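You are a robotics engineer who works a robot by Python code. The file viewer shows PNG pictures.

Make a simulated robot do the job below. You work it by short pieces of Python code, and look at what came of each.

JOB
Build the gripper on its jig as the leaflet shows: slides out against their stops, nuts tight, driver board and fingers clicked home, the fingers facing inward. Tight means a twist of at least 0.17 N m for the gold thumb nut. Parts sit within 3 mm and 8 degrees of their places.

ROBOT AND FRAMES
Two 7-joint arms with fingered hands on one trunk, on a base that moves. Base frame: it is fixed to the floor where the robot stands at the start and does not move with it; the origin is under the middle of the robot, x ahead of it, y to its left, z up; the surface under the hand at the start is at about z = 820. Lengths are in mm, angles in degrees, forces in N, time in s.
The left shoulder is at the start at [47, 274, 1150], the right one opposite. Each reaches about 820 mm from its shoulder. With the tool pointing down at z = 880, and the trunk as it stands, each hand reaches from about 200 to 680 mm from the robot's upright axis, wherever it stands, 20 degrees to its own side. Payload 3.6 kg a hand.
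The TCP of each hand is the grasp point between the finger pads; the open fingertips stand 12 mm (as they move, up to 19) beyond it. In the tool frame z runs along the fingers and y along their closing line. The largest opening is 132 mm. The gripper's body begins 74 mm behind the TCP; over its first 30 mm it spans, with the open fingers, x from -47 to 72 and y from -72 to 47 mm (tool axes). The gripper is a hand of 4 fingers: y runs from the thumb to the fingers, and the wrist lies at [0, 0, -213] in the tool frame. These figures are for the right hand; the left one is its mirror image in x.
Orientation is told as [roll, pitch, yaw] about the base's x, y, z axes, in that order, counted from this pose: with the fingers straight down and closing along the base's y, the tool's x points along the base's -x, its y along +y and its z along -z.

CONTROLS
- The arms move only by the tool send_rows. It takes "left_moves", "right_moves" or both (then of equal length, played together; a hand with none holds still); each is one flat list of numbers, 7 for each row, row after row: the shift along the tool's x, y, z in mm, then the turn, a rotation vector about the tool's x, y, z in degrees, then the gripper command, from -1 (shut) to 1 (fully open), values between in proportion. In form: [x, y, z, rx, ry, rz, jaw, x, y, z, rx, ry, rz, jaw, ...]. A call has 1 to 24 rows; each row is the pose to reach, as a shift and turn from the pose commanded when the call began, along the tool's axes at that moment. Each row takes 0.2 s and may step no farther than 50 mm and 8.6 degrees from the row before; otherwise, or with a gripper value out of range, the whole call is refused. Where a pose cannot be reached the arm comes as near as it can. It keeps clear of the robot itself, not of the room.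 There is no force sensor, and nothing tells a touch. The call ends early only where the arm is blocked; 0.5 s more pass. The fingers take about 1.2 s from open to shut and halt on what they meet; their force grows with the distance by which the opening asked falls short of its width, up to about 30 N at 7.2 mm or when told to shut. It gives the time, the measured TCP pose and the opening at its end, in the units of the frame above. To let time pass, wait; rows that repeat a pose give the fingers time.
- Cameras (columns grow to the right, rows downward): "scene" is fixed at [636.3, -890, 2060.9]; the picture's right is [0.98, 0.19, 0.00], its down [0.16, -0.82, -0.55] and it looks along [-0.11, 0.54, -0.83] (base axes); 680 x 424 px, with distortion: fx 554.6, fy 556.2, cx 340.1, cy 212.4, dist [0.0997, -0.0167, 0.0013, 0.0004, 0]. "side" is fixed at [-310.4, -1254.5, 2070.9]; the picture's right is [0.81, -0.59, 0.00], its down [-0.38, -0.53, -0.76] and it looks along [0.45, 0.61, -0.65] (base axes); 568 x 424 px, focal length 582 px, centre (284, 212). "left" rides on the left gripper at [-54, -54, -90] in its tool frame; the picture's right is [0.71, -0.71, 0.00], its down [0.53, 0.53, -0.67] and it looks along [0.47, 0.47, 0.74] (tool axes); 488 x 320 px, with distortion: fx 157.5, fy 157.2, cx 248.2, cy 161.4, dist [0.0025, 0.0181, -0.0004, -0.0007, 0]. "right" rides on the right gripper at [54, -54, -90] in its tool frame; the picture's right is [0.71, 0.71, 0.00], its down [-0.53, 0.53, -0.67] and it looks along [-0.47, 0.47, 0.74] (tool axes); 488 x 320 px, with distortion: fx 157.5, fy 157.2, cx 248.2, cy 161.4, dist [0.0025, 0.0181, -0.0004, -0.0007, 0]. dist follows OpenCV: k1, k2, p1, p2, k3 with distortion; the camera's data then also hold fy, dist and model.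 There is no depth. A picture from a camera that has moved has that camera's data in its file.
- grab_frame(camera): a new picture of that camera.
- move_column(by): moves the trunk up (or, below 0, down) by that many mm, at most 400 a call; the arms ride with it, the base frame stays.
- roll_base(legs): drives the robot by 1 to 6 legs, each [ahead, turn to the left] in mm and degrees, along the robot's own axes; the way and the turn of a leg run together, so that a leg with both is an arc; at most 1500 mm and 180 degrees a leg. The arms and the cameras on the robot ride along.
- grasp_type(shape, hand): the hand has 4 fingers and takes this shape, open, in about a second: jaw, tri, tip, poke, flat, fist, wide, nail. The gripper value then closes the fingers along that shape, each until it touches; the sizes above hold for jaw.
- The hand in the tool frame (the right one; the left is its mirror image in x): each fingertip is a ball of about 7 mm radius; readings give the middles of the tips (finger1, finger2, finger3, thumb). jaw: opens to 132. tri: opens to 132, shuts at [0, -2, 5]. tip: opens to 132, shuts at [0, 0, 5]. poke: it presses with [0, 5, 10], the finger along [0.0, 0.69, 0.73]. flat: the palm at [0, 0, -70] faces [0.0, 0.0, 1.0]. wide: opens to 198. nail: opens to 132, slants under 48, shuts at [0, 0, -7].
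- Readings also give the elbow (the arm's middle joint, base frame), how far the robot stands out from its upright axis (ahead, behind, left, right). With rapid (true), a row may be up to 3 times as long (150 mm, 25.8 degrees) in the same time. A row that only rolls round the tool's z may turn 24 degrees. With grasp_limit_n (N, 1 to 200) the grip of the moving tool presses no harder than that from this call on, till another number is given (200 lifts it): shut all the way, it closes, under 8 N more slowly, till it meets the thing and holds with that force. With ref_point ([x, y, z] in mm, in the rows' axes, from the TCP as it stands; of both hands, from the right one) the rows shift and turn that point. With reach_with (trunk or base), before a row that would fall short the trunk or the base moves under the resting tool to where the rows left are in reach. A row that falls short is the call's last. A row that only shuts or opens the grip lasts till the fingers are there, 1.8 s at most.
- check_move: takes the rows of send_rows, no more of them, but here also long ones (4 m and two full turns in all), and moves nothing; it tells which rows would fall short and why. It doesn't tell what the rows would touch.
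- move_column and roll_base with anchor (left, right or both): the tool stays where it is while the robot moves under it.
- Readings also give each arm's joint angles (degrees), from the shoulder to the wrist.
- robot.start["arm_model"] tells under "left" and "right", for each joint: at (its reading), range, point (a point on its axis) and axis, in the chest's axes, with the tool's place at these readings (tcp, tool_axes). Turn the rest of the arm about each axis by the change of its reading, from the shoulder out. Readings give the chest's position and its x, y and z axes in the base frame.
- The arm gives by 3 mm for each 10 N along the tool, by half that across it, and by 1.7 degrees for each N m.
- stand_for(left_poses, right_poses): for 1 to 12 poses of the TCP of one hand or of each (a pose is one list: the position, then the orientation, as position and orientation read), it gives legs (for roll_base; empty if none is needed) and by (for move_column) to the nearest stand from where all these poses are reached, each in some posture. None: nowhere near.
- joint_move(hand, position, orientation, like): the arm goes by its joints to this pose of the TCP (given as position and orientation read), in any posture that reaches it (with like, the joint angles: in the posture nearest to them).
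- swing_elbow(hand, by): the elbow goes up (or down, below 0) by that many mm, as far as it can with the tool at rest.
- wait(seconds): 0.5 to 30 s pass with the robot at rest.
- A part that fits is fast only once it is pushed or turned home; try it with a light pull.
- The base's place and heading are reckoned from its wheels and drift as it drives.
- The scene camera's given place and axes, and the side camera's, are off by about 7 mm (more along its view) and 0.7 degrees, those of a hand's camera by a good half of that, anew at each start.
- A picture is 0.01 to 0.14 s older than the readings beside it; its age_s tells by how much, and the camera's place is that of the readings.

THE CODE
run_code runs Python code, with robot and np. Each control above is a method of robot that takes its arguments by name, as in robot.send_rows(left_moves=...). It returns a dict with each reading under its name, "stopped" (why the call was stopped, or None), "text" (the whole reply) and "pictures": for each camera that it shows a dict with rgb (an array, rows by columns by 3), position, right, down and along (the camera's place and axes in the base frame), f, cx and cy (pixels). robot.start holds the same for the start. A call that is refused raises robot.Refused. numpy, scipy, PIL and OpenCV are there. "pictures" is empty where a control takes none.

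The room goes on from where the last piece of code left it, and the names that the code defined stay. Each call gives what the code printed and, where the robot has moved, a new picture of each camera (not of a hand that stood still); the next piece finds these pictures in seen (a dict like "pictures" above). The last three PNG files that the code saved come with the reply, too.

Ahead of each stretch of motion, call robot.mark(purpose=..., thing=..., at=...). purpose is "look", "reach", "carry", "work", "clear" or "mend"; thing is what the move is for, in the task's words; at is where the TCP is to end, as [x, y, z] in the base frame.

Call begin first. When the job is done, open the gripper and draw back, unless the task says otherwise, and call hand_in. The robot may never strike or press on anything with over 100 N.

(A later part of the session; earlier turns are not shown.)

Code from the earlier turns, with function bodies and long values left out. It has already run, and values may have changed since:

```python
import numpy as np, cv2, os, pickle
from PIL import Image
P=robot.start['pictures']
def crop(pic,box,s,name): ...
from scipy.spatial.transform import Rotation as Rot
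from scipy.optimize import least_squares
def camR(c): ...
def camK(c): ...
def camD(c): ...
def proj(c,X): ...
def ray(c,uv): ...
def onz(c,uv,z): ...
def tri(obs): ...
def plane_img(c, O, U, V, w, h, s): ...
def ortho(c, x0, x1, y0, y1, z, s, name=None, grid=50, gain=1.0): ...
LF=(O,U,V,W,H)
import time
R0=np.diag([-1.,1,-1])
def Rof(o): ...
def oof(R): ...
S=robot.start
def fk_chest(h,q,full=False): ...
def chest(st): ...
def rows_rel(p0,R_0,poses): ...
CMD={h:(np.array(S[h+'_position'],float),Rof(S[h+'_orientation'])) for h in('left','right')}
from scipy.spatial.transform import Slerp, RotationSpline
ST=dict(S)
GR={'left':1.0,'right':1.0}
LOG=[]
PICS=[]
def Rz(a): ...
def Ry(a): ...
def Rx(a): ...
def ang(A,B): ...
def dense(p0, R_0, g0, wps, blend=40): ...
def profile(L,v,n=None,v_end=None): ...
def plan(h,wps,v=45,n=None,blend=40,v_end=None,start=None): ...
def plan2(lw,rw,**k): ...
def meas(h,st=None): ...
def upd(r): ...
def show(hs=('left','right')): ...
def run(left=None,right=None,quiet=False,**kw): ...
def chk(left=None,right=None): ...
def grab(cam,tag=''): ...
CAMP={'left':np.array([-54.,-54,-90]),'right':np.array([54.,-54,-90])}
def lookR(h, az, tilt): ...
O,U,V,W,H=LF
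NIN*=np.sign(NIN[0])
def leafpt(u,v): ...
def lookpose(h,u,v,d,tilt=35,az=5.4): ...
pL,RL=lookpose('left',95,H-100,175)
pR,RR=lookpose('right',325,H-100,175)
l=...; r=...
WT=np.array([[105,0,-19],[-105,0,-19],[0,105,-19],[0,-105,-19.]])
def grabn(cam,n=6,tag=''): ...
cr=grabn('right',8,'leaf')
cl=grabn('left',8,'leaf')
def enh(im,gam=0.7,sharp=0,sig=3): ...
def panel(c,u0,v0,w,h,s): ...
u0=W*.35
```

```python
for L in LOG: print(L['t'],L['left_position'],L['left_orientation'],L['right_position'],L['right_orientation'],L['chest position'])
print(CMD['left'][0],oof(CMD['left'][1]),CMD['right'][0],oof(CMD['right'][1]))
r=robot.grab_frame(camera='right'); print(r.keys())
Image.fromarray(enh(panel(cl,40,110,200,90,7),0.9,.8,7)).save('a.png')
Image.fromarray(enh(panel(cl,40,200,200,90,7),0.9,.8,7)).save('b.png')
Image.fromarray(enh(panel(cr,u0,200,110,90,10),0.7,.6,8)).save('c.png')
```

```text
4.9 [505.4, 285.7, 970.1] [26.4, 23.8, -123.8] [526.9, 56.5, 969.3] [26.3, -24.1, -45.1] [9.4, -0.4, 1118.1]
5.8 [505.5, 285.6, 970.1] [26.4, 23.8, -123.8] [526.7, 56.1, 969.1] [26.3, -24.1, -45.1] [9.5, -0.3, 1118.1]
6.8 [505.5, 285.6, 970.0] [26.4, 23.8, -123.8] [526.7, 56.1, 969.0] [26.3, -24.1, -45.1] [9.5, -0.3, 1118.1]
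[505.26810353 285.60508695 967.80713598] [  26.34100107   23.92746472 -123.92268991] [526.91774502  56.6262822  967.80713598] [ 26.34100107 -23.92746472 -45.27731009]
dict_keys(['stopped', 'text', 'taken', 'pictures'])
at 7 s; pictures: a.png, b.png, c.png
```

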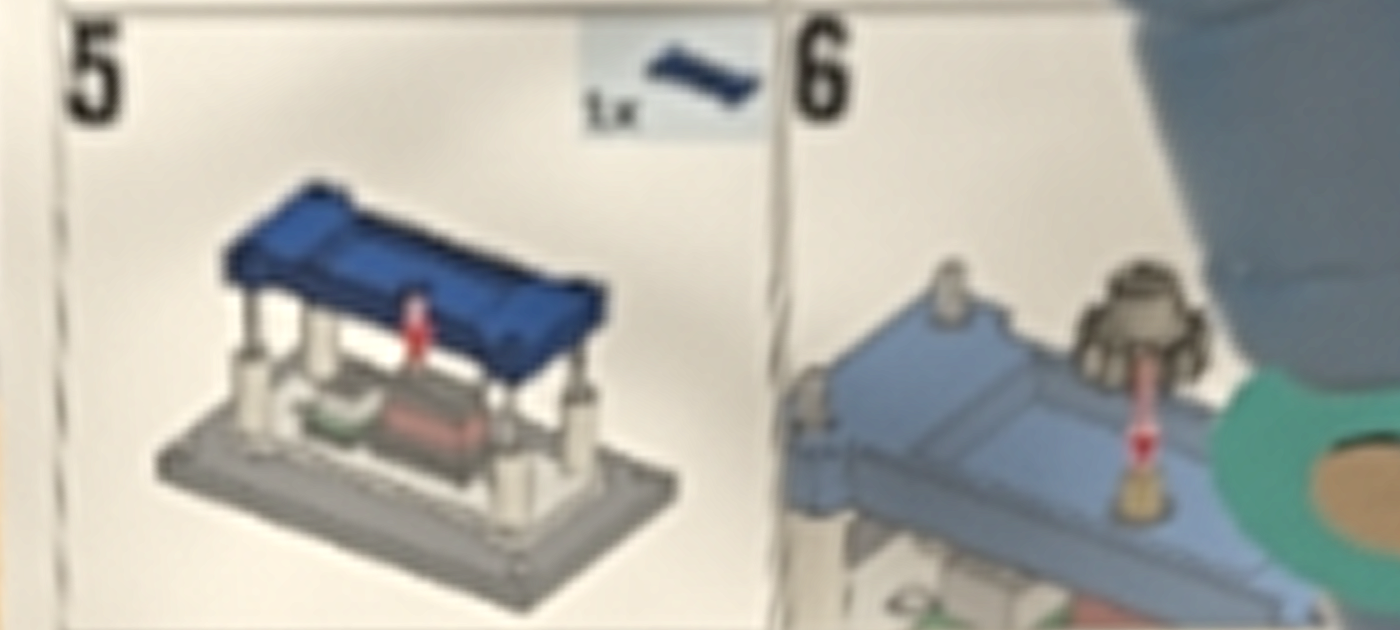

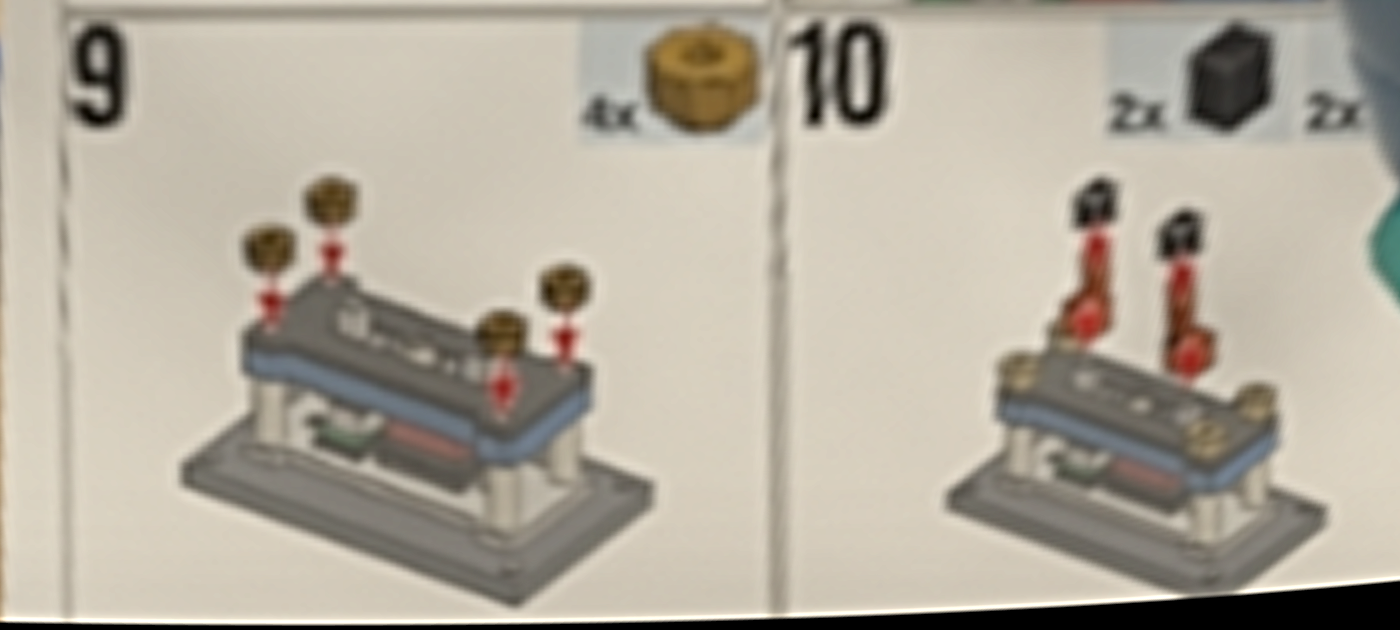

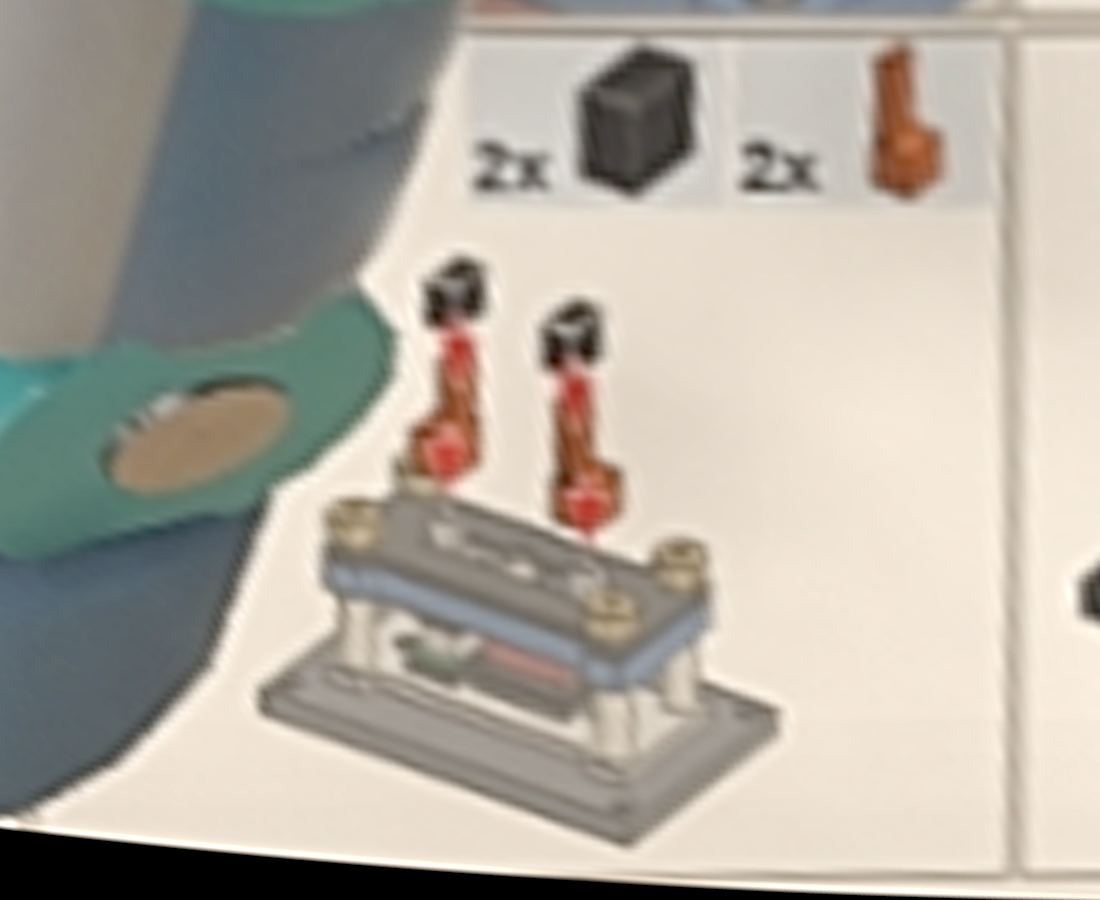

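```python
def Rd(yaw): return Rof([0,0,yaw])
pR=np.array([368,8,915.]);RR=Rd(-40)
pL=np.array([320,335,945.]);RL=Rd(-130)
l,r=plan2([(pL,RL,1)],[(pR,RR,1)])
print(len(l))
for x in (l,r): print(len(x),[int(min(((O-(p+WT@R.T))@NIN))-7) for p,R,g in x],[int(min((p+WT@R.T)[:,2])-7) for p,R,g in x])
chk(l,r);
```

```text
7
7 [49, 64, 83, 102, 122, 136, 142] [935, 938, 943, 947, 952, 955, 957]
7 [46, 57, 70, 83, 98, 107, 112] [933, 931, 930, 929, 928, 927, 927]
every row is in reach
at 7 s; pictures: scene, side
```

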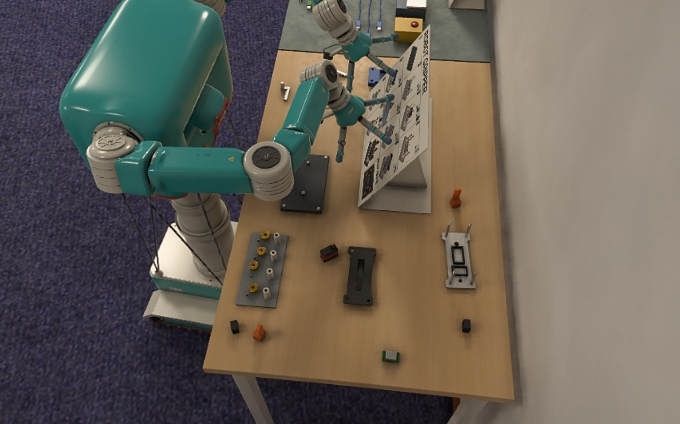

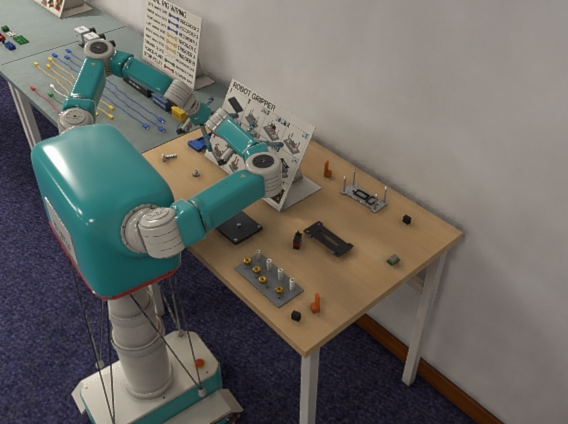

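```python
robot.mark(purpose='look',thing='jig',at=[float(v) for v in pR])
run(l,r)
cr=grabn('right',4,'jig0'); cl=grabn('left',4,'leftparts0'); cs=grabn('scene',4,'s1'); cd=grabn('side',4,'s1')
print(cr['id'],cl['id'],cs['id'],cd['id'],ST['chest position'])
crop(enh(cr['rgb'],.8),(0,0,488,320),3,'a.png'); crop(cl,(0,0,488,320),3,'b.png')
```

```text
left t 9.4 pos [318.4 333.9 948.1] ori [-0.1, 0.1, -130.1] w 196.4 | meas-cmd [-1.6 -1.1  3.1] [ 0.1  0.  -0.1] q [91.8, 94.4, -88.4, 136.8, -80.5, 76.1, -160.8]
right t 9.4 pos [365.3   9.1 917.4] ori [0.3, -0.3, -39.9] w 195.6 | meas-cmd [-2.7  1.1  2.4] [ 0.  -0.4  0.1] q [84.0, 21.3, -67.0, 101.5, 84.1, -96.4, 45.0]
10 11 12 13 [9.3, -0.3, 1118.6]
at 9 s; pictures: scene, right, left, side, a.png, b.png
```

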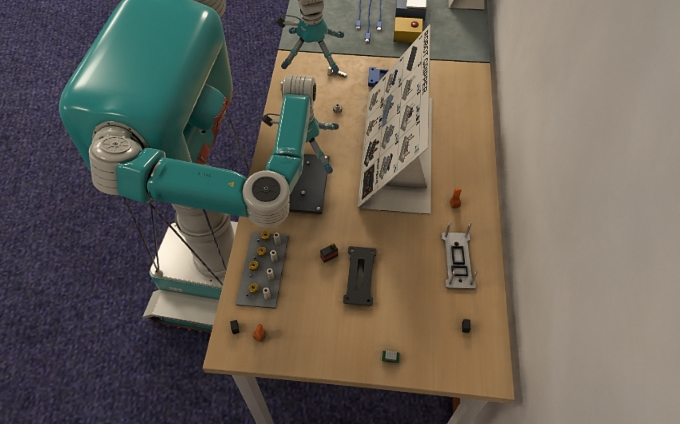

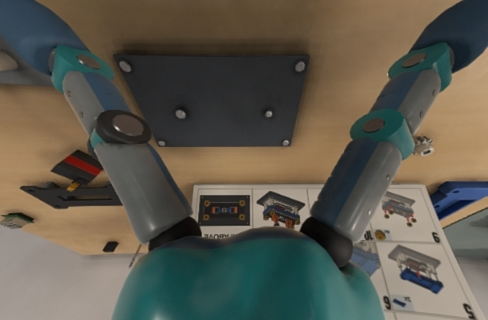

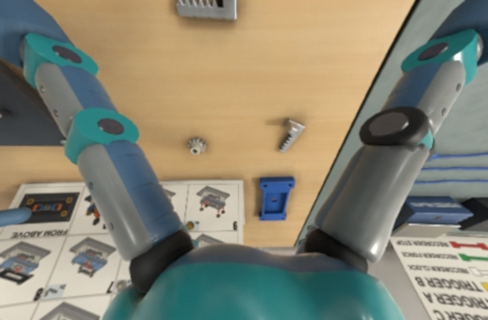

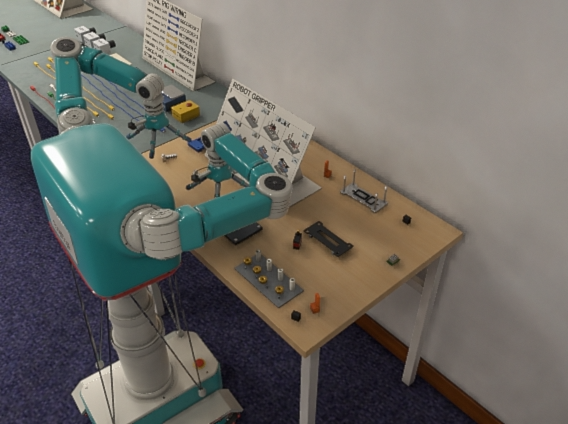

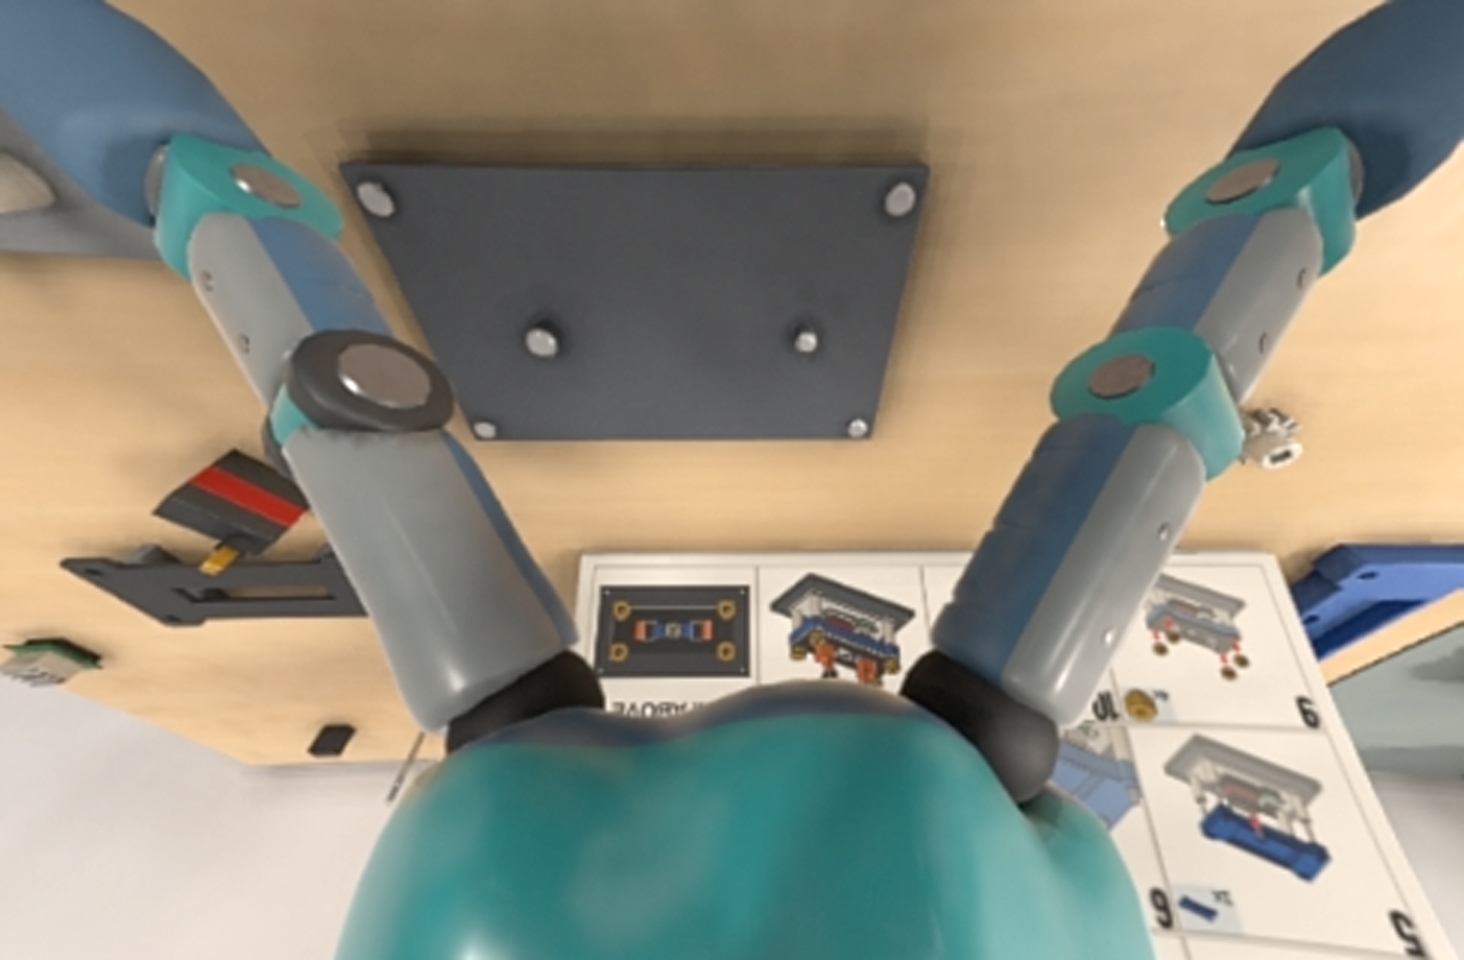

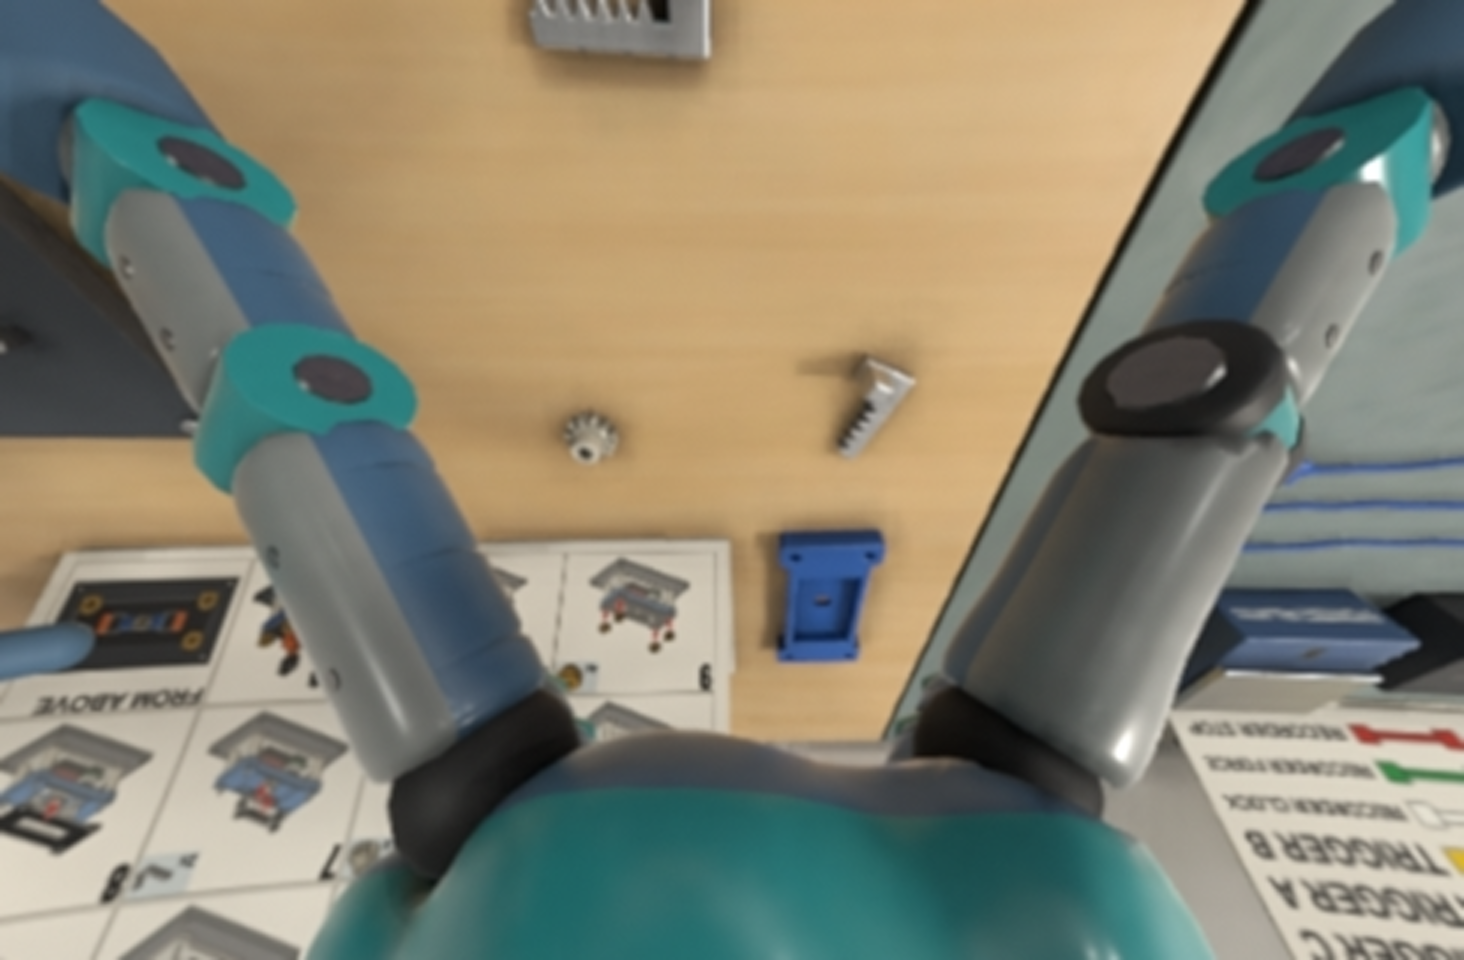

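```python
pR=np.array([480,-255,950.]);RR=Rd(-85)
r=plan('right',[([390,-110,945],Rd(-60),1),(pR,RR,1)],blend=100)
print(len(r),[int(min(((O-(p+WT@R.T))@NIN))-7) for p,R,g in r]); t=chk(right=r)
if 'every row' in t:
    robot.mark(purpose='reach',thing='base plate',at=[797,-160,835])
    run(right=r)
    cr=grabn('right',4,'servo0'); print(cr['id'])
    crop(enh(cr['rgb'],.8),(0,0,488,320),3,'a.png')
```

```text
9 [110, 107, 102, 92, 78, 62, 45, 35, 30]
every row is in reach
right t 11.7 pos [ 479.3 -253.9  949.4] ori [-0.1, 0.1, -84.8] w 195.6 | meas-cmd [-0.7  1.1 -0.6] [0.1 0.1 0.2] q [72.9, 58.1, -57.2, 99.7, 88.7, -97.6, 50.5]
14
at 12 s; pictures: scene, right, side, a.png
```

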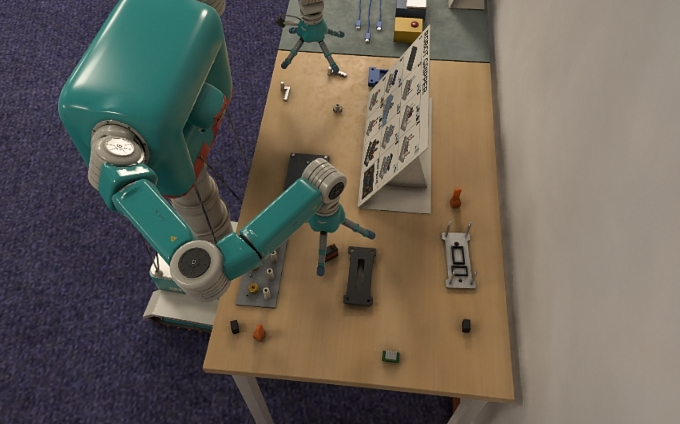

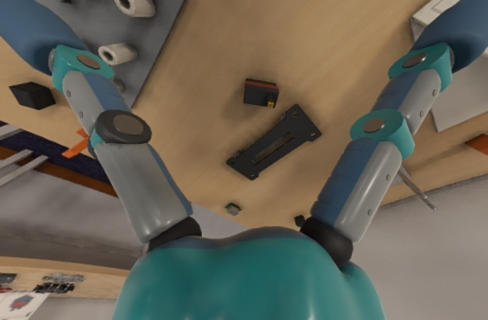

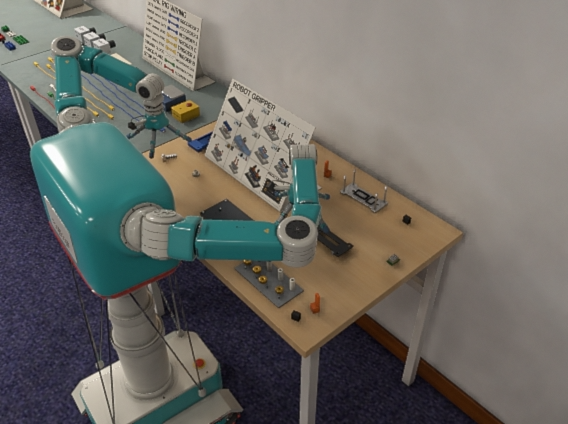

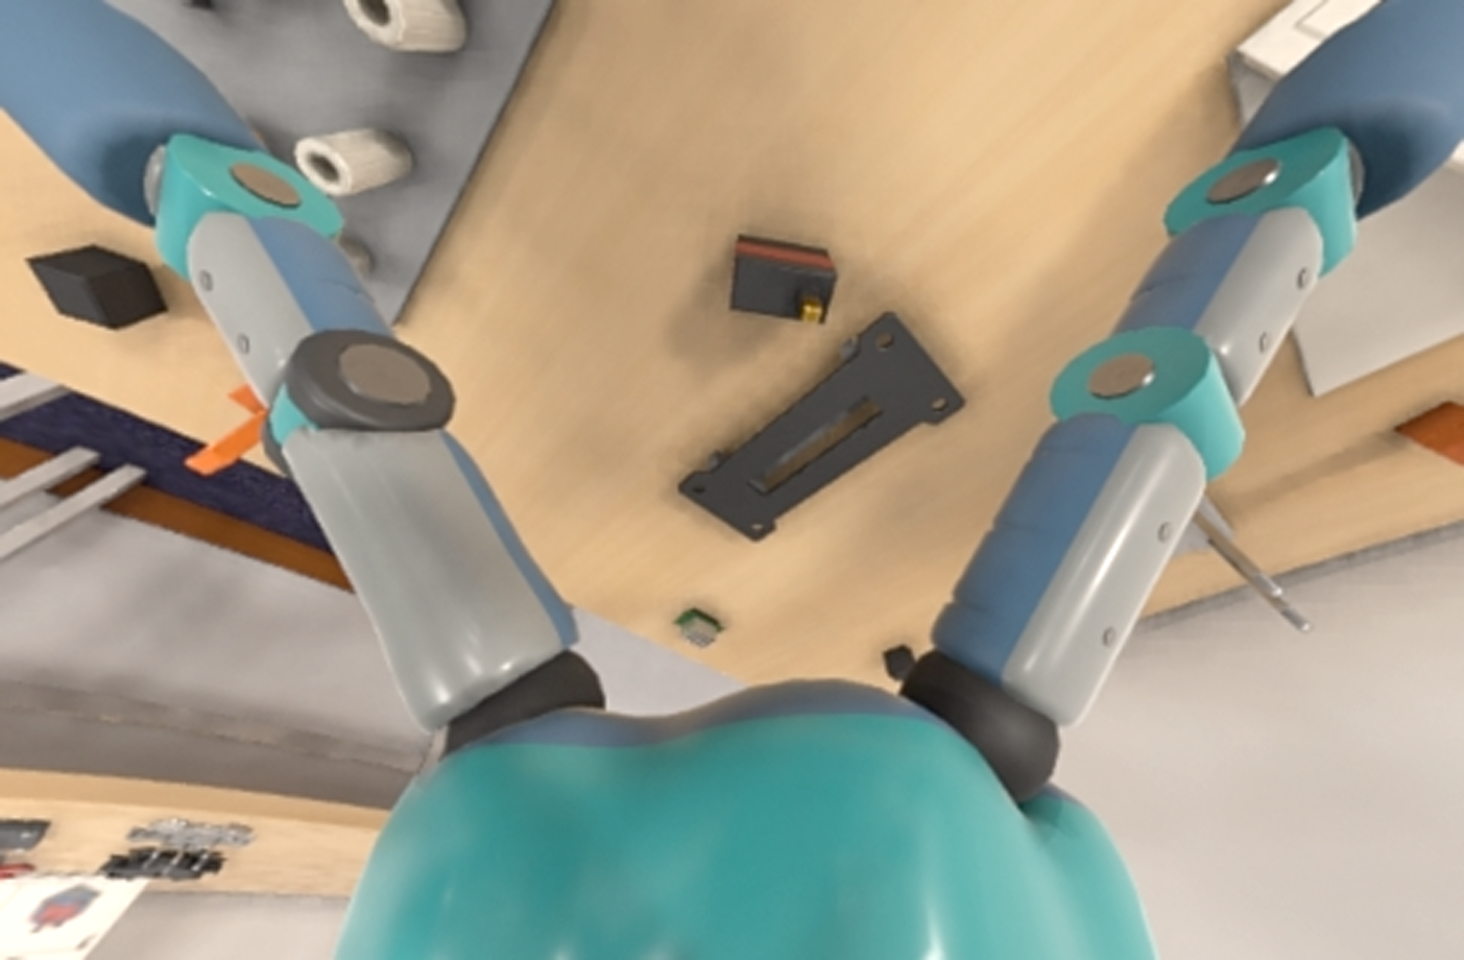

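```python
OBS={}  # (picid,name)->uv
def add(pid,d,s=1,off=(0,0)):
    for n,(x,y) in d.items(): OBS[(pid,n)]=np.array([(x+.5)/s-.5+off[0],(y+.5)/s-.5+off[1]])
def patch(c,uv,r=10,s=8):
    g=(np.arange(2*r*s)+.5)/s-r
    mx,my=np.meshgrid((uv[0]+g).astype(np.float32),(uv[1]+g).astype(np.float32))
    im=cv2.remap(c.get('f32',c['rgb'].astype(np.float32)),mx,my,cv2.INTER_CUBIC,borderMode=cv2.BORDER_REPLICATE)
    lo,hi=np.percentile(im,0.5),np.percentile(im,99.9)
    return (np.clip((im-lo*.7)/(hi-lo*.7),0,1)**.8*255).astype(np.uint8)
def montage(keys,name,r=10,s=8,cols=8):
    T=[]
    for k in keys:
        im=patch(PICS[k[0]],OBS[k],r,s); m=r*s
        for a,b in(((m-7,m),(m-2,m)),((m+2,m),(m+7,m)),((m,m-7),(m,m-2)),((m,m+2),(m,m+7))): cv2.line(im,a,b,(255,0,255),1)
        cv2.putText(im,'%d %s'%k,(2,12),0,0.45,(255,255,0),1); im[-1]=0; im[:,-1]=0; T.append(im)
    while len(T)%cols: T.append(T[0]*0)
    Image.fromarray(np.vstack([np.hstack(T[i:i+cols]) for i in range(0,len(T),cols)])).save(name)
def blob(k,r=5,sign=1,it=3):
    c=PICS[k[0]]; G=c.get('f32',c['rgb'].astype(np.float32)).mean(2).astype(np.float32); uv=OBS[k].copy()
    for _ in range(it):
        g=np.arange(-r*6,r*6+1)/6; X,Y=np.meshgrid(g,g)
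        im=sign*cv2.remap(G,(X+uv[0]).astype(np.float32),(Y+uv[1]).astype(np.float32),cv2.INTER_CUBIC,borderMode=cv2.BORDER_REPLICATE)
        rr=np.hypot(X,Y); bg=np.median(im[(rr>r*.8)&(rr<=r)]); fg=np.percentile(im[rr<r*.35],70)
        m=((im>(bg+fg)/2)&(rr<=r)).astype(np.uint8); n,lab=cv2.connectedComponents(m)
        j=lab[r*6,r*6] or (np.bincount(lab[lab>0]).argmax() if n>1 else 0)
        if j==0: break
        uv=uv+np.array([X[lab==j].mean(),Y[lab==j].mean()])
    OBS[k]=uv; return uv
add(10,dict(jD=(377,198),jA=(900,198),jB=(857,428),jC=(485,430),jF=(541,342),jE=(806,341)),3)
add(1,dict(jD=(911,371),jC=(839,432),jF=(900,430)),3)
add(2,dict(jC=(804,102),jD=(886,203),jB=(666,298),jA=(747,360),jF=(808,208),jE=(728,309)),3)
add(0,dict(jA=(373,59),jB=(502,69),jC=(474,273),jE=(433,90),jF=(412,209)),4,(200,140))
add(3,dict(jA=(252,488),jB=(344,441),jE=(318,474)),4,(140,90))
for k in list(OBS): blob(k,9 if k[0]==10 and k[1] in('jA','jD','jF') else 6 if k[0]==10 else 4 if k[0] in(1,2) else 3)
# spacer / nut holes, cover holes
add(1,dict(s4=(677,166),s3=(736,218),s2=(787,269),s1=(834,311),n4=(728,128),n3=(802,181),n2=(831,238),n1=(871,279)),3)
add(14,dict(s2=(374,10),s3=(321,166)),3)
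add(2,dict(s1=(1043,46),n1=(1035,106),n2=(1110,30)),3)
add(0,dict(s1=(306,380),s2=(293,451),s3=(278,523),s4=(262,599),n1=(261,379),n2=(246,443),n3=(214,501),n4=(213,590)),4,(200,140))
add(3,dict(s4=(609,759),n4=(557,795),n3=(491,755),n2=(467,714)),4,(140,90))
for k in list(OBS):
    if k[1][0] in 'sn': blob(k,7 if k[0]==14 else 3 if k[0] in(1,2) else 2,-1)
add(14,dict(cov1=(884,341),cov2=(939,404),cov3=(756,527),cov4=(699,489),sh=(811,314),fin1=(194,466),tip1=(1305,627),stand=(1313,395)),3)
add(10,dict(cov4=(92,571),cov3=(174,619),sh=(211,569),pin=(1281,456),tip2=(391,798)),3)
add(1,dict(sh=(709,421),cov2=(662,463),cov3=(546,399),stand=(693,568)),3)
add(11,dict(pin=(586,454)),3)
add(0,dict(cov1=(608,442),cov2=(688,449),cov3=(674,642),cov4=(589,635),tip1=(999,329),tip2=(1083,332),stand=(922,293),sh=(533,419)),4,(200,140))
add(3,dict(cov2=(716,536),cov3=(836,623),cov4=(791,651),tip1=(818,345),tip2=(857,318),stand=(724,391),pin=(223,325)),4,(140,90))
ks=sorted(OBS,key=lambda k:(k[1],k[0])); print(len(ks)); montage(ks[:40],'a.png'); montage(ks[40:],'b.png')
```

```text
81
at 12 s; pictures: a.png, b.png
```

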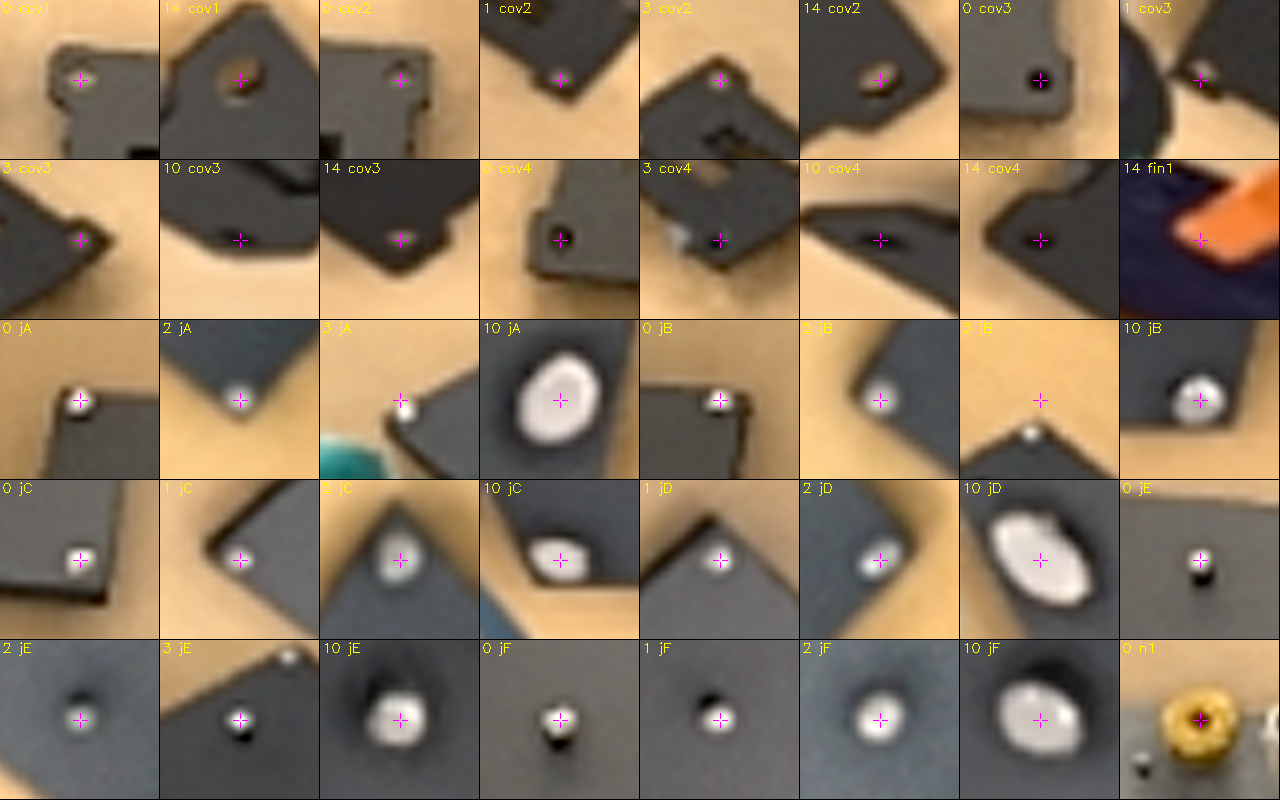

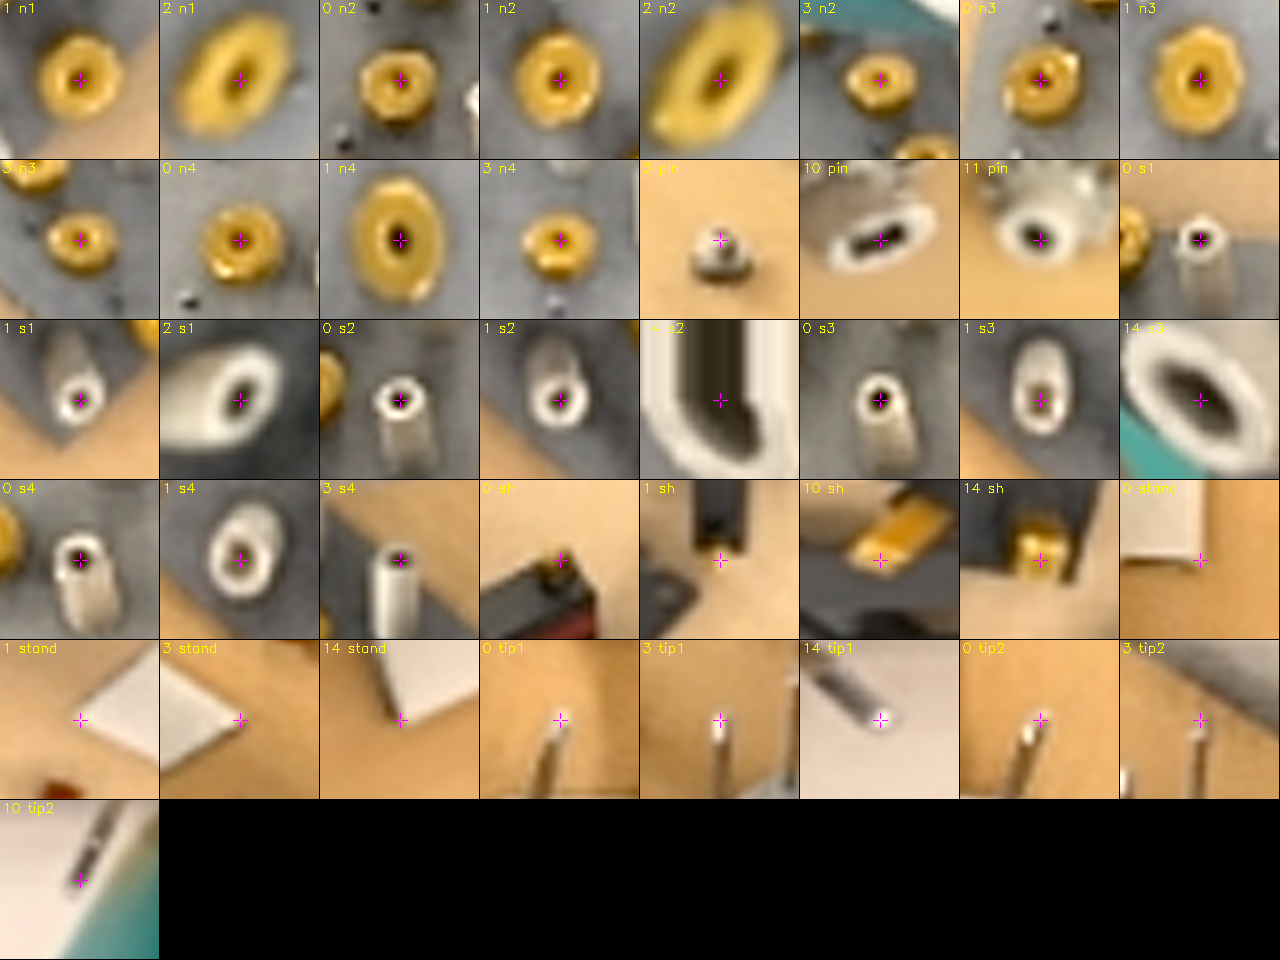

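```python
OBS[(3,'jA')]+=(0.6,1.4); OBS[(3,'jB')]+=(-1.1,4.1); OBS[(3,'pin')]+=(.3,.3)
for k in [(14,'s2'),(14,'fin1'),(10,'tip2')]: OBS.pop(k)
# leaflet: nuts in the view from above, grid crossings
add(10,dict(lf1=(621,609),lf2=(727,609),lf3=(618,653),lf4=(727,652),lBR=(583,553),lBL=(1275,553)),3)
add(11,dict(lf1=(91,605),lf2=(207,600),lf4=(191,641),lBL=(729,541),lBR=(66,552)),3)
add(8,dict(lf1=(134,37.5),lf2=(201.5,40),lf3=(140,67),lf4=(204,68.5)))
add(2,dict(lf2=(567,121),lf4=(539,108),lf1=(613,16)),3)
add(1,dict(lBR=(782,493)),3)
for k in list(OBS):
    if k[1][:2]=='lf': blob(k,3 if k[0]!=8 else 3.5,-1)
montage([k for k in sorted(OBS) if k[1][0]=='l'],'a.png')
s2=np.sqrt(.5)
def mountR(h):
    th=np.arctan2(54*np.sqrt(2),85.0) # about 42 deg
    sx={'left':-1,'right':1}[h]; far=np.array([-sx*s2,s2,0]); z=np.array([0,0,1.])
    al=far*np.sin(th)+z*np.cos(th); dn=far*np.cos(th)-z*np.sin(th); return np.array([np.cross(dn,al),dn,al])
print(mountR('right'),mountR('left'))
def toolpose(c):
    # mean of the two noisy readings of the same pose
    h=c['cam']; p,R=meas(h,c['st']); R2=camR(c).T@mountR(h); u,_,vt=np.linalg.svd(R2); R2=u@vt
    Rm=R@Rot.from_rotvec(Rot.from_matrix(R.T@R2).as_rotvec()/2).as_matrix()
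    p2=c['position']-Rm@CAMP[h]; return (p+p2)/2,Rm
CAL={k:np.zeros(6) for k in('left','right','scene','side')}
EP={0:np.zeros(3)}; EPOCH=0; DP={}
EPO={0:np.zeros(2)}
def rv(v): return Rot.from_rotvec(np.radians(v)).as_matrix()
def cam(c,cal=None,dp=None,ep=None,pose=None):
    # calibrated camera in the frame of its own epoch (ep given: moved to the floor frame)
    if not isinstance(c,dict): c=PICS[c]
    h=c['cam']; k=(cal or CAL)[h]; o=dict(c)
    if h in CAMP:
        if 'tp' not in c: c['tp']=toolpose(c)
        p,R=pose or c['tp']; d=dp if dp is not None else (DP.get(c['id'],np.zeros(6)) if pose is None else np.zeros(6))
        p=p+d[:3]; R=rv(d[3:])@R
        if ep is not None: Z=Rz(ep[2]); p=Z@p+[ep[0],ep[1],0]; R=Z@R
        o['position']=p+R@(CAMP[h]+k[:3]); M=(R@rv(k[3:])@mountR(h).T).T; o['tool']=(p,R)
    else:
        u,_,vt=np.linalg.svd(camR(c)); o['position']=c['position']+k[:3]; M=(rv(k[3:])@(u@vt).T).T
    o['right'],o['down'],o['along']=M; return o
LM={}
def BA(verbose=True,extra=None,sig_p=0.6,sig_r=0.08):
    global LM
    names=sorted({k[1] for k in OBS}); names=[n for n in names if sum(k[1]==n for k in OBS)>=2]
    obs=[k for k in OBS if k[1] in names]; pids=sorted({k[0] for k in obs}); hp=[i for i in pids if PICS[i]['cam'] in CAMP]
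    eps=sorted({PICS[i].get('ep',0) for i in hp}-{0})
    for n in names:
        if n not in LM: LM[n]=tri([(cam(k[0],ep=EP.get(PICS[k[0]].get('ep',0),np.zeros(3))),OBS[k]) for k in obs if k[1]==n])[0]
    cs=list(CAL); x0=np.concatenate([CAL[k] for k in cs]+[DP.get(i,np.zeros(6)) for i in hp]+[EP.get(e,np.zeros(3)) for e in eps]+[LM[n] for n in names])
    by={i:[k for k in obs if k[0]==i] for i in pids}; ni={n:j for j,n in enumerate(names)}
    def un(x):
        cal={k:x[6*j:6*j+6] for j,k in enumerate(cs)}; o=24; dp={i:x[o+6*j:o+6*j+6] for j,i in enumerate(hp)}; o+=6*len(hp)
        ep={e:x[o+3*j:o+3*j+3] for j,e in enumerate(eps)}; ep[0]=np.zeros(3); o+=3*len(eps); return cal,dp,ep,x[o:].reshape(-1,3)
    def res(x,det=False):
        cal,dp,ep,L=un(x); r=[];D={}
        for i in pids:
            c=cam(i,cal,dp.get(i),ep[PICS[i].get('ep',0)] if i in dp else None); e=proj(c,L[[ni[k[1]] for k in by[i]]])-np.array([OBS[k] for k in by[i]])
            if det: D.update(zip(by[i],e))
            e=e.ravel()/0.3; r.append(np.sign(e)*np.sqrt(2*(np.sqrt(1+e*e/2)-1)*2))
        for k in cs: r.append(cal[k]/(np.array([2.5]*3+[.3]*3) if k in CAMP else np.array([7]*3+[.6]*3)))
        for i in hp: r.append(dp[i]/np.array([sig_p]*3+[sig_r]*3))
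        for e in eps: r.append(ep[e]/np.array([20,20,3.]))
        if extra: r.append(extra({n:L[j] for n,j in ni.items()},cal))
        return D if det else np.concatenate(r)
    s=least_squares(res,x0,x_scale='jac',max_nfev=30); cal,dp,ep,L=un(s.x)
    CAL.update({k:v.copy() for k,v in cal.items()}); DP.update(dp); EP.update(ep); LM.update({n:L[j] for n,j in ni.items()})
    sd=np.sqrt(np.diag(np.linalg.inv(s.jac.T@s.jac))); D=res(s.x,True)
    if verbose:
        for j,k in enumerate(cs): print(k,np.round(CAL[k],2),'+-',np.round(sd[6*j:6*j+6],2))
        for i in hp: print(i,PICS[i]['cam'],np.round(DP[i],2))
        print('ep',{e:np.round(v,2) for e,v in EP.items()})
        print('rms',np.sqrt(np.mean(np.array(list(D.values()))**2)),[(k,np.round(v,1).tolist()) for k,v in D.items() if np.abs(v).max()>0.8])
    return D
D=BA()
for n,v in LM.items(): print(n,np.round(v,1))
```

```text
Traceback (most recent call last):
  File "code15", line 11, in <module>
    if k[1][:2]=='lf': blob(k,3 if k[0]!=8 else 3.5,-1)
                       ~~~~^^^^^^^^^^^^^^^^^^^^^^^^^^^^
  File "code14", line 26, in blob
    j=lab[r*6,r*6] or (np.bincount(lab[lab>0]).argmax() if n>1 else 0)
      ~~~^^^^^^^^^
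IndexError: only integers, slices (`:`), ellipsis (`...`), numpy.newaxis (`None`) and integer or boolean arrays are valid indices
at 12 s; pictures: none, as the robot has not moved
```

```python
for k in list(OBS):
    if k[1][:2]=='lf': blob(k,3 if k[0]!=8 else 4,-1)
montage([k for k in sorted(OBS) if k[1][0]=='l'],'a.png')
s2=np.sqrt(.5)
def mountR(h):
    th=np.arctan2(54*np.sqrt(2),85.0) # about 42 deg
    sx={'left':-1,'right':1}[h]; far=np.array([-sx*s2,s2,0]); z=np.array([0,0,1.])
    al=far*np.sin(th)+z*np.cos(th); dn=far*np.cos(th)-z*np.sin(th); return np.array([np.cross(dn,al),dn,al])
print(mountR('right'),mountR('left'))
def toolpose(c):
    # mean of the two noisy readings of the same pose
    h=c['cam']; p,R=meas(h,c['st']); R2=camR(c).T@mountR(h); u,_,vt=np.linalg.svd(R2); R2=u@vt
    Rm=R@Rot.from_rotvec(Rot.from_matrix(R.T@R2).as_rotvec()/2).as_matrix()
    p2=c['position']-Rm@CAMP[h]; return (p+p2)/2,Rm
CAL={k:np.zeros(6) for k in('left','right','scene','side')}
EP={0:np.zeros(3)}; EPOCH=0; DP={}
def rv(v): return Rot.from_rotvec(np.radians(v)).as_matrix()
def cam(c,cal=None,dp=None,ep=None,pose=None):
    # calibrated camera in the frame of its own epoch (ep given: moved to the floor frame)
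    if not isinstance(c,dict): c=PICS[c]
    h=c['cam']; k=(cal or CAL)[h]; o=dict(c)
    if h in CAMP:
        if 'tp' not in c: c['tp']=toolpose(c)
        p,R=pose or c['tp']; d=dp if dp is not None else (DP.get(c['id'],np.zeros(6)) if pose is None else np.zeros(6))
        p=p+d[:3]; R=rv(d[3:])@R
        if ep is not None: Z=Rz(ep[2]); p=Z@p+[ep[0],ep[1],0]; R=Z@R
        o['position']=p+R@(CAMP[h]+k[:3]); M=(R@rv(k[3:])@mountR(h).T).T; o['tool']=(p,R)
    else:
        u,_,vt=np.linalg.svd(camR(c)); o['position']=c['position']+k[:3]; M=(rv(k[3:])@(u@vt).T).T
    o['right'],o['down'],o['along']=M; return o
LM={}
def BA(verbose=True,extra=None,sig_p=0.6,sig_r=0.08):
    global LM
    names=sorted({k[1] for k in OBS}); names=[n for n in names if sum(k[1]==n for k in OBS)>=2]
    obs=[k for k in OBS if k[1] in names]; pids=sorted({k[0] for k in obs}); hp=[i for i in pids if PICS[i]['cam'] in CAMP]
    eps=sorted({PICS[i].get('ep',0) for i in hp}-{0})
    for n in names:
        if n not in LM: LM[n]=tri([(cam(k[0],ep=EP.get(PICS[k[0]].get('ep',0),np.zeros(3))),OBS[k]) for k in obs if k[1]==n])[0]
    cs=list(CAL); x0=np.concatenate([CAL[k] for k in cs]+[DP.get(i,np.zeros(6)) for i in hp]+[EP.get(e,np.zeros(3)) for e in eps]+[LM[n] for n in names])
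    by={i:[k for k in obs if k[0]==i] for i in pids}; ni={n:j for j,n in enumerate(names)}
    def un(x):
        cal={k:x[6*j:6*j+6] for j,k in enumerate(cs)}; o=24; dp={i:x[o+6*j:o+6*j+6] for j,i in enumerate(hp)}; o+=6*len(hp)
        ep={e:x[o+3*j:o+3*j+3] for j,e in enumerate(eps)}; ep[0]=np.zeros(3); o+=3*len(eps); return cal,dp,ep,x[o:].reshape(-1,3)
    def res(x,det=False):
        cal,dp,ep,L=un(x); r=[];D={}
        for i in pids:
            c=cam(i,cal,dp.get(i),ep[PICS[i].get('ep',0)] if i in dp else None); e=proj(c,L[[ni[k[1]] for k in by[i]]])-np.array([OBS[k] for k in by[i]])
            if det: D.update(zip(by[i],e))
            e=e.ravel()/0.3; r.append(np.sign(e)*np.sqrt(2*(np.sqrt(1+e*e/2)-1)*2))
        for k in cs: r.append(cal[k]/(np.array([2.5]*3+[.3]*3) if k in CAMP else np.array([7]*3+[.6]*3)))
        for i in hp: r.append(dp[i]/np.array([sig_p]*3+[sig_r]*3))
        for e in eps: r.append(ep[e]/np.array([20,20,3.]))
        if extra: r.append(extra({n:L[j] for n,j in ni.items()},cal))
        return D if det else np.concatenate(r)
    s=least_squares(res,x0,x_scale='jac',max_nfev=30); cal,dp,ep,L=un(s.x)
    CAL.update({k:v.copy() for k,v in cal.items()}); DP.update(dp); EP.update(ep); LM.update({n:L[j] for n,j in ni.items()})
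    sd=np.sqrt(np.diag(np.linalg.inv(s.jac.T@s.jac))); D=res(s.x,True)
    if verbose:
        for j,k in enumerate(cs): print(k,np.round(CAL[k],2),'+-',np.round(sd[6*j:6*j+6],2))
        for i in hp: print(i,PICS[i]['cam'],np.round(DP[i],2))
        print('ep',{e:np.round(v,2) for e,v in EP.items()})
        print('rms',np.sqrt(np.mean(np.array(list(D.values()))**2)),[(k,np.round(v,1).tolist()) for k,v in D.items() if np.abs(v).max()>0.8])
    return D
t0=time.time();D=BA();print(time.time()-t0)
for n,v in LM.items(): print(n,np.round(v,1))
```

```text
[[ 0.70710678  0.70710678  0.        ]
 [-0.52599574  0.52599574 -0.668324  ]
 [-0.47257643  0.47257643  0.74387031]] [[ 0.70710678 -0.70710678  0.        ]
 [ 0.52599574  0.52599574 -0.668324  ]
 [ 0.47257643  0.47257643  0.74387031]]
left [-0.01 -0.41 -1.29  0.35  0.15 -0.01] +- [1.32 1.37 1.39 0.16 0.2  0.12]
right [ 1.73 -2.28 -6.12 -0.08 -0.07  0.17] +- [0.79 0.8  1.27 0.13 0.12 0.11]
scene [-1.88 -1.06 -7.69 -0.6  -0.15 -0.12] +- [4.81 3.54 4.24 0.18 0.2  0.12]
side [-5.77 -4.26  0.57 -0.    0.06 -0.15] +- [4.81 3.84 4.97 0.14 0.18 0.12]
1 right [ 0.19 -0.07  0.07  0.01 -0.   -0.01]
2 left [-0.1   0.01  0.22 -0.   -0.   -0.  ]
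8 right [-0.48 -0.3  -0.48  0.    0.02 -0.  ]
10 right [ 0.47  0.31 -0.02  0.01 -0.02 -0.02]
11 left [-0.09 -0.05 -0.15  0.02  0.01  0.  ]
14 right [0.05 0.15 0.42 0.   0.02 0.01]
ep {0: array([0., 0., 0.])}
rms 0.48337525212830024 [((0, 'tip1'), [-0.1, -3.2]), ((1, 'lBR'), [1.0, -0.5]), ((2, 'lf2'), [-2.3, -0.2]), ((2, 'lf4'), [-2.0, 0.6]), ((3, 'tip1'), [0.5, -4.1])]
7.2299559116363525
cov1 [ 534.7 -216.7  835.6]
cov2 [ 584.7 -212.   834.4]
cov3 [ 596.5 -343.5  835.8]
cov4 [ 546.4 -348.3  836.5]
jA [317.   55.4 835.2]
jB [408.4  64.5 833.8]
jC [ 424.5 -107.3  833.7]
jD [ 333.1 -115.2  834.1]
jE [365.1  32.3 842.1]
jF [374.7 -69.3 841.4]
lBL [484.3 338.2 825.5]
lBR [523.6 -79.4 825.2]
lf1 [537.8 -51.7 853.7]
lf2 [531.2  11.3 854.1]
lf3 [548.7 -50.  875.1]
lf4 [543.7  12.  874.3]
n1 [ 310.7 -216.6  841.4]
n2 [ 313.1 -262.4  841.1]
n3 [ 304.4 -304.9  840. ]
n4 [ 320.6 -363.   840.2]
pin [404.2 257.7 840.3]
s1 [ 343.6 -224.4  862.8]
s2 [ 348.3 -274.4  862.8]
s3 [ 353.1 -324.7  862.6]
s4 [ 357.6 -374.5  862.5]
sh [ 488.  -230.   871.7]
stand [716.4 -61.5 821.7]
tip1 [ 757.6 -129.6  913.7]
tip2 [ 811.1 -117.7  893.7]
at 12 s; pictures: a.png
```

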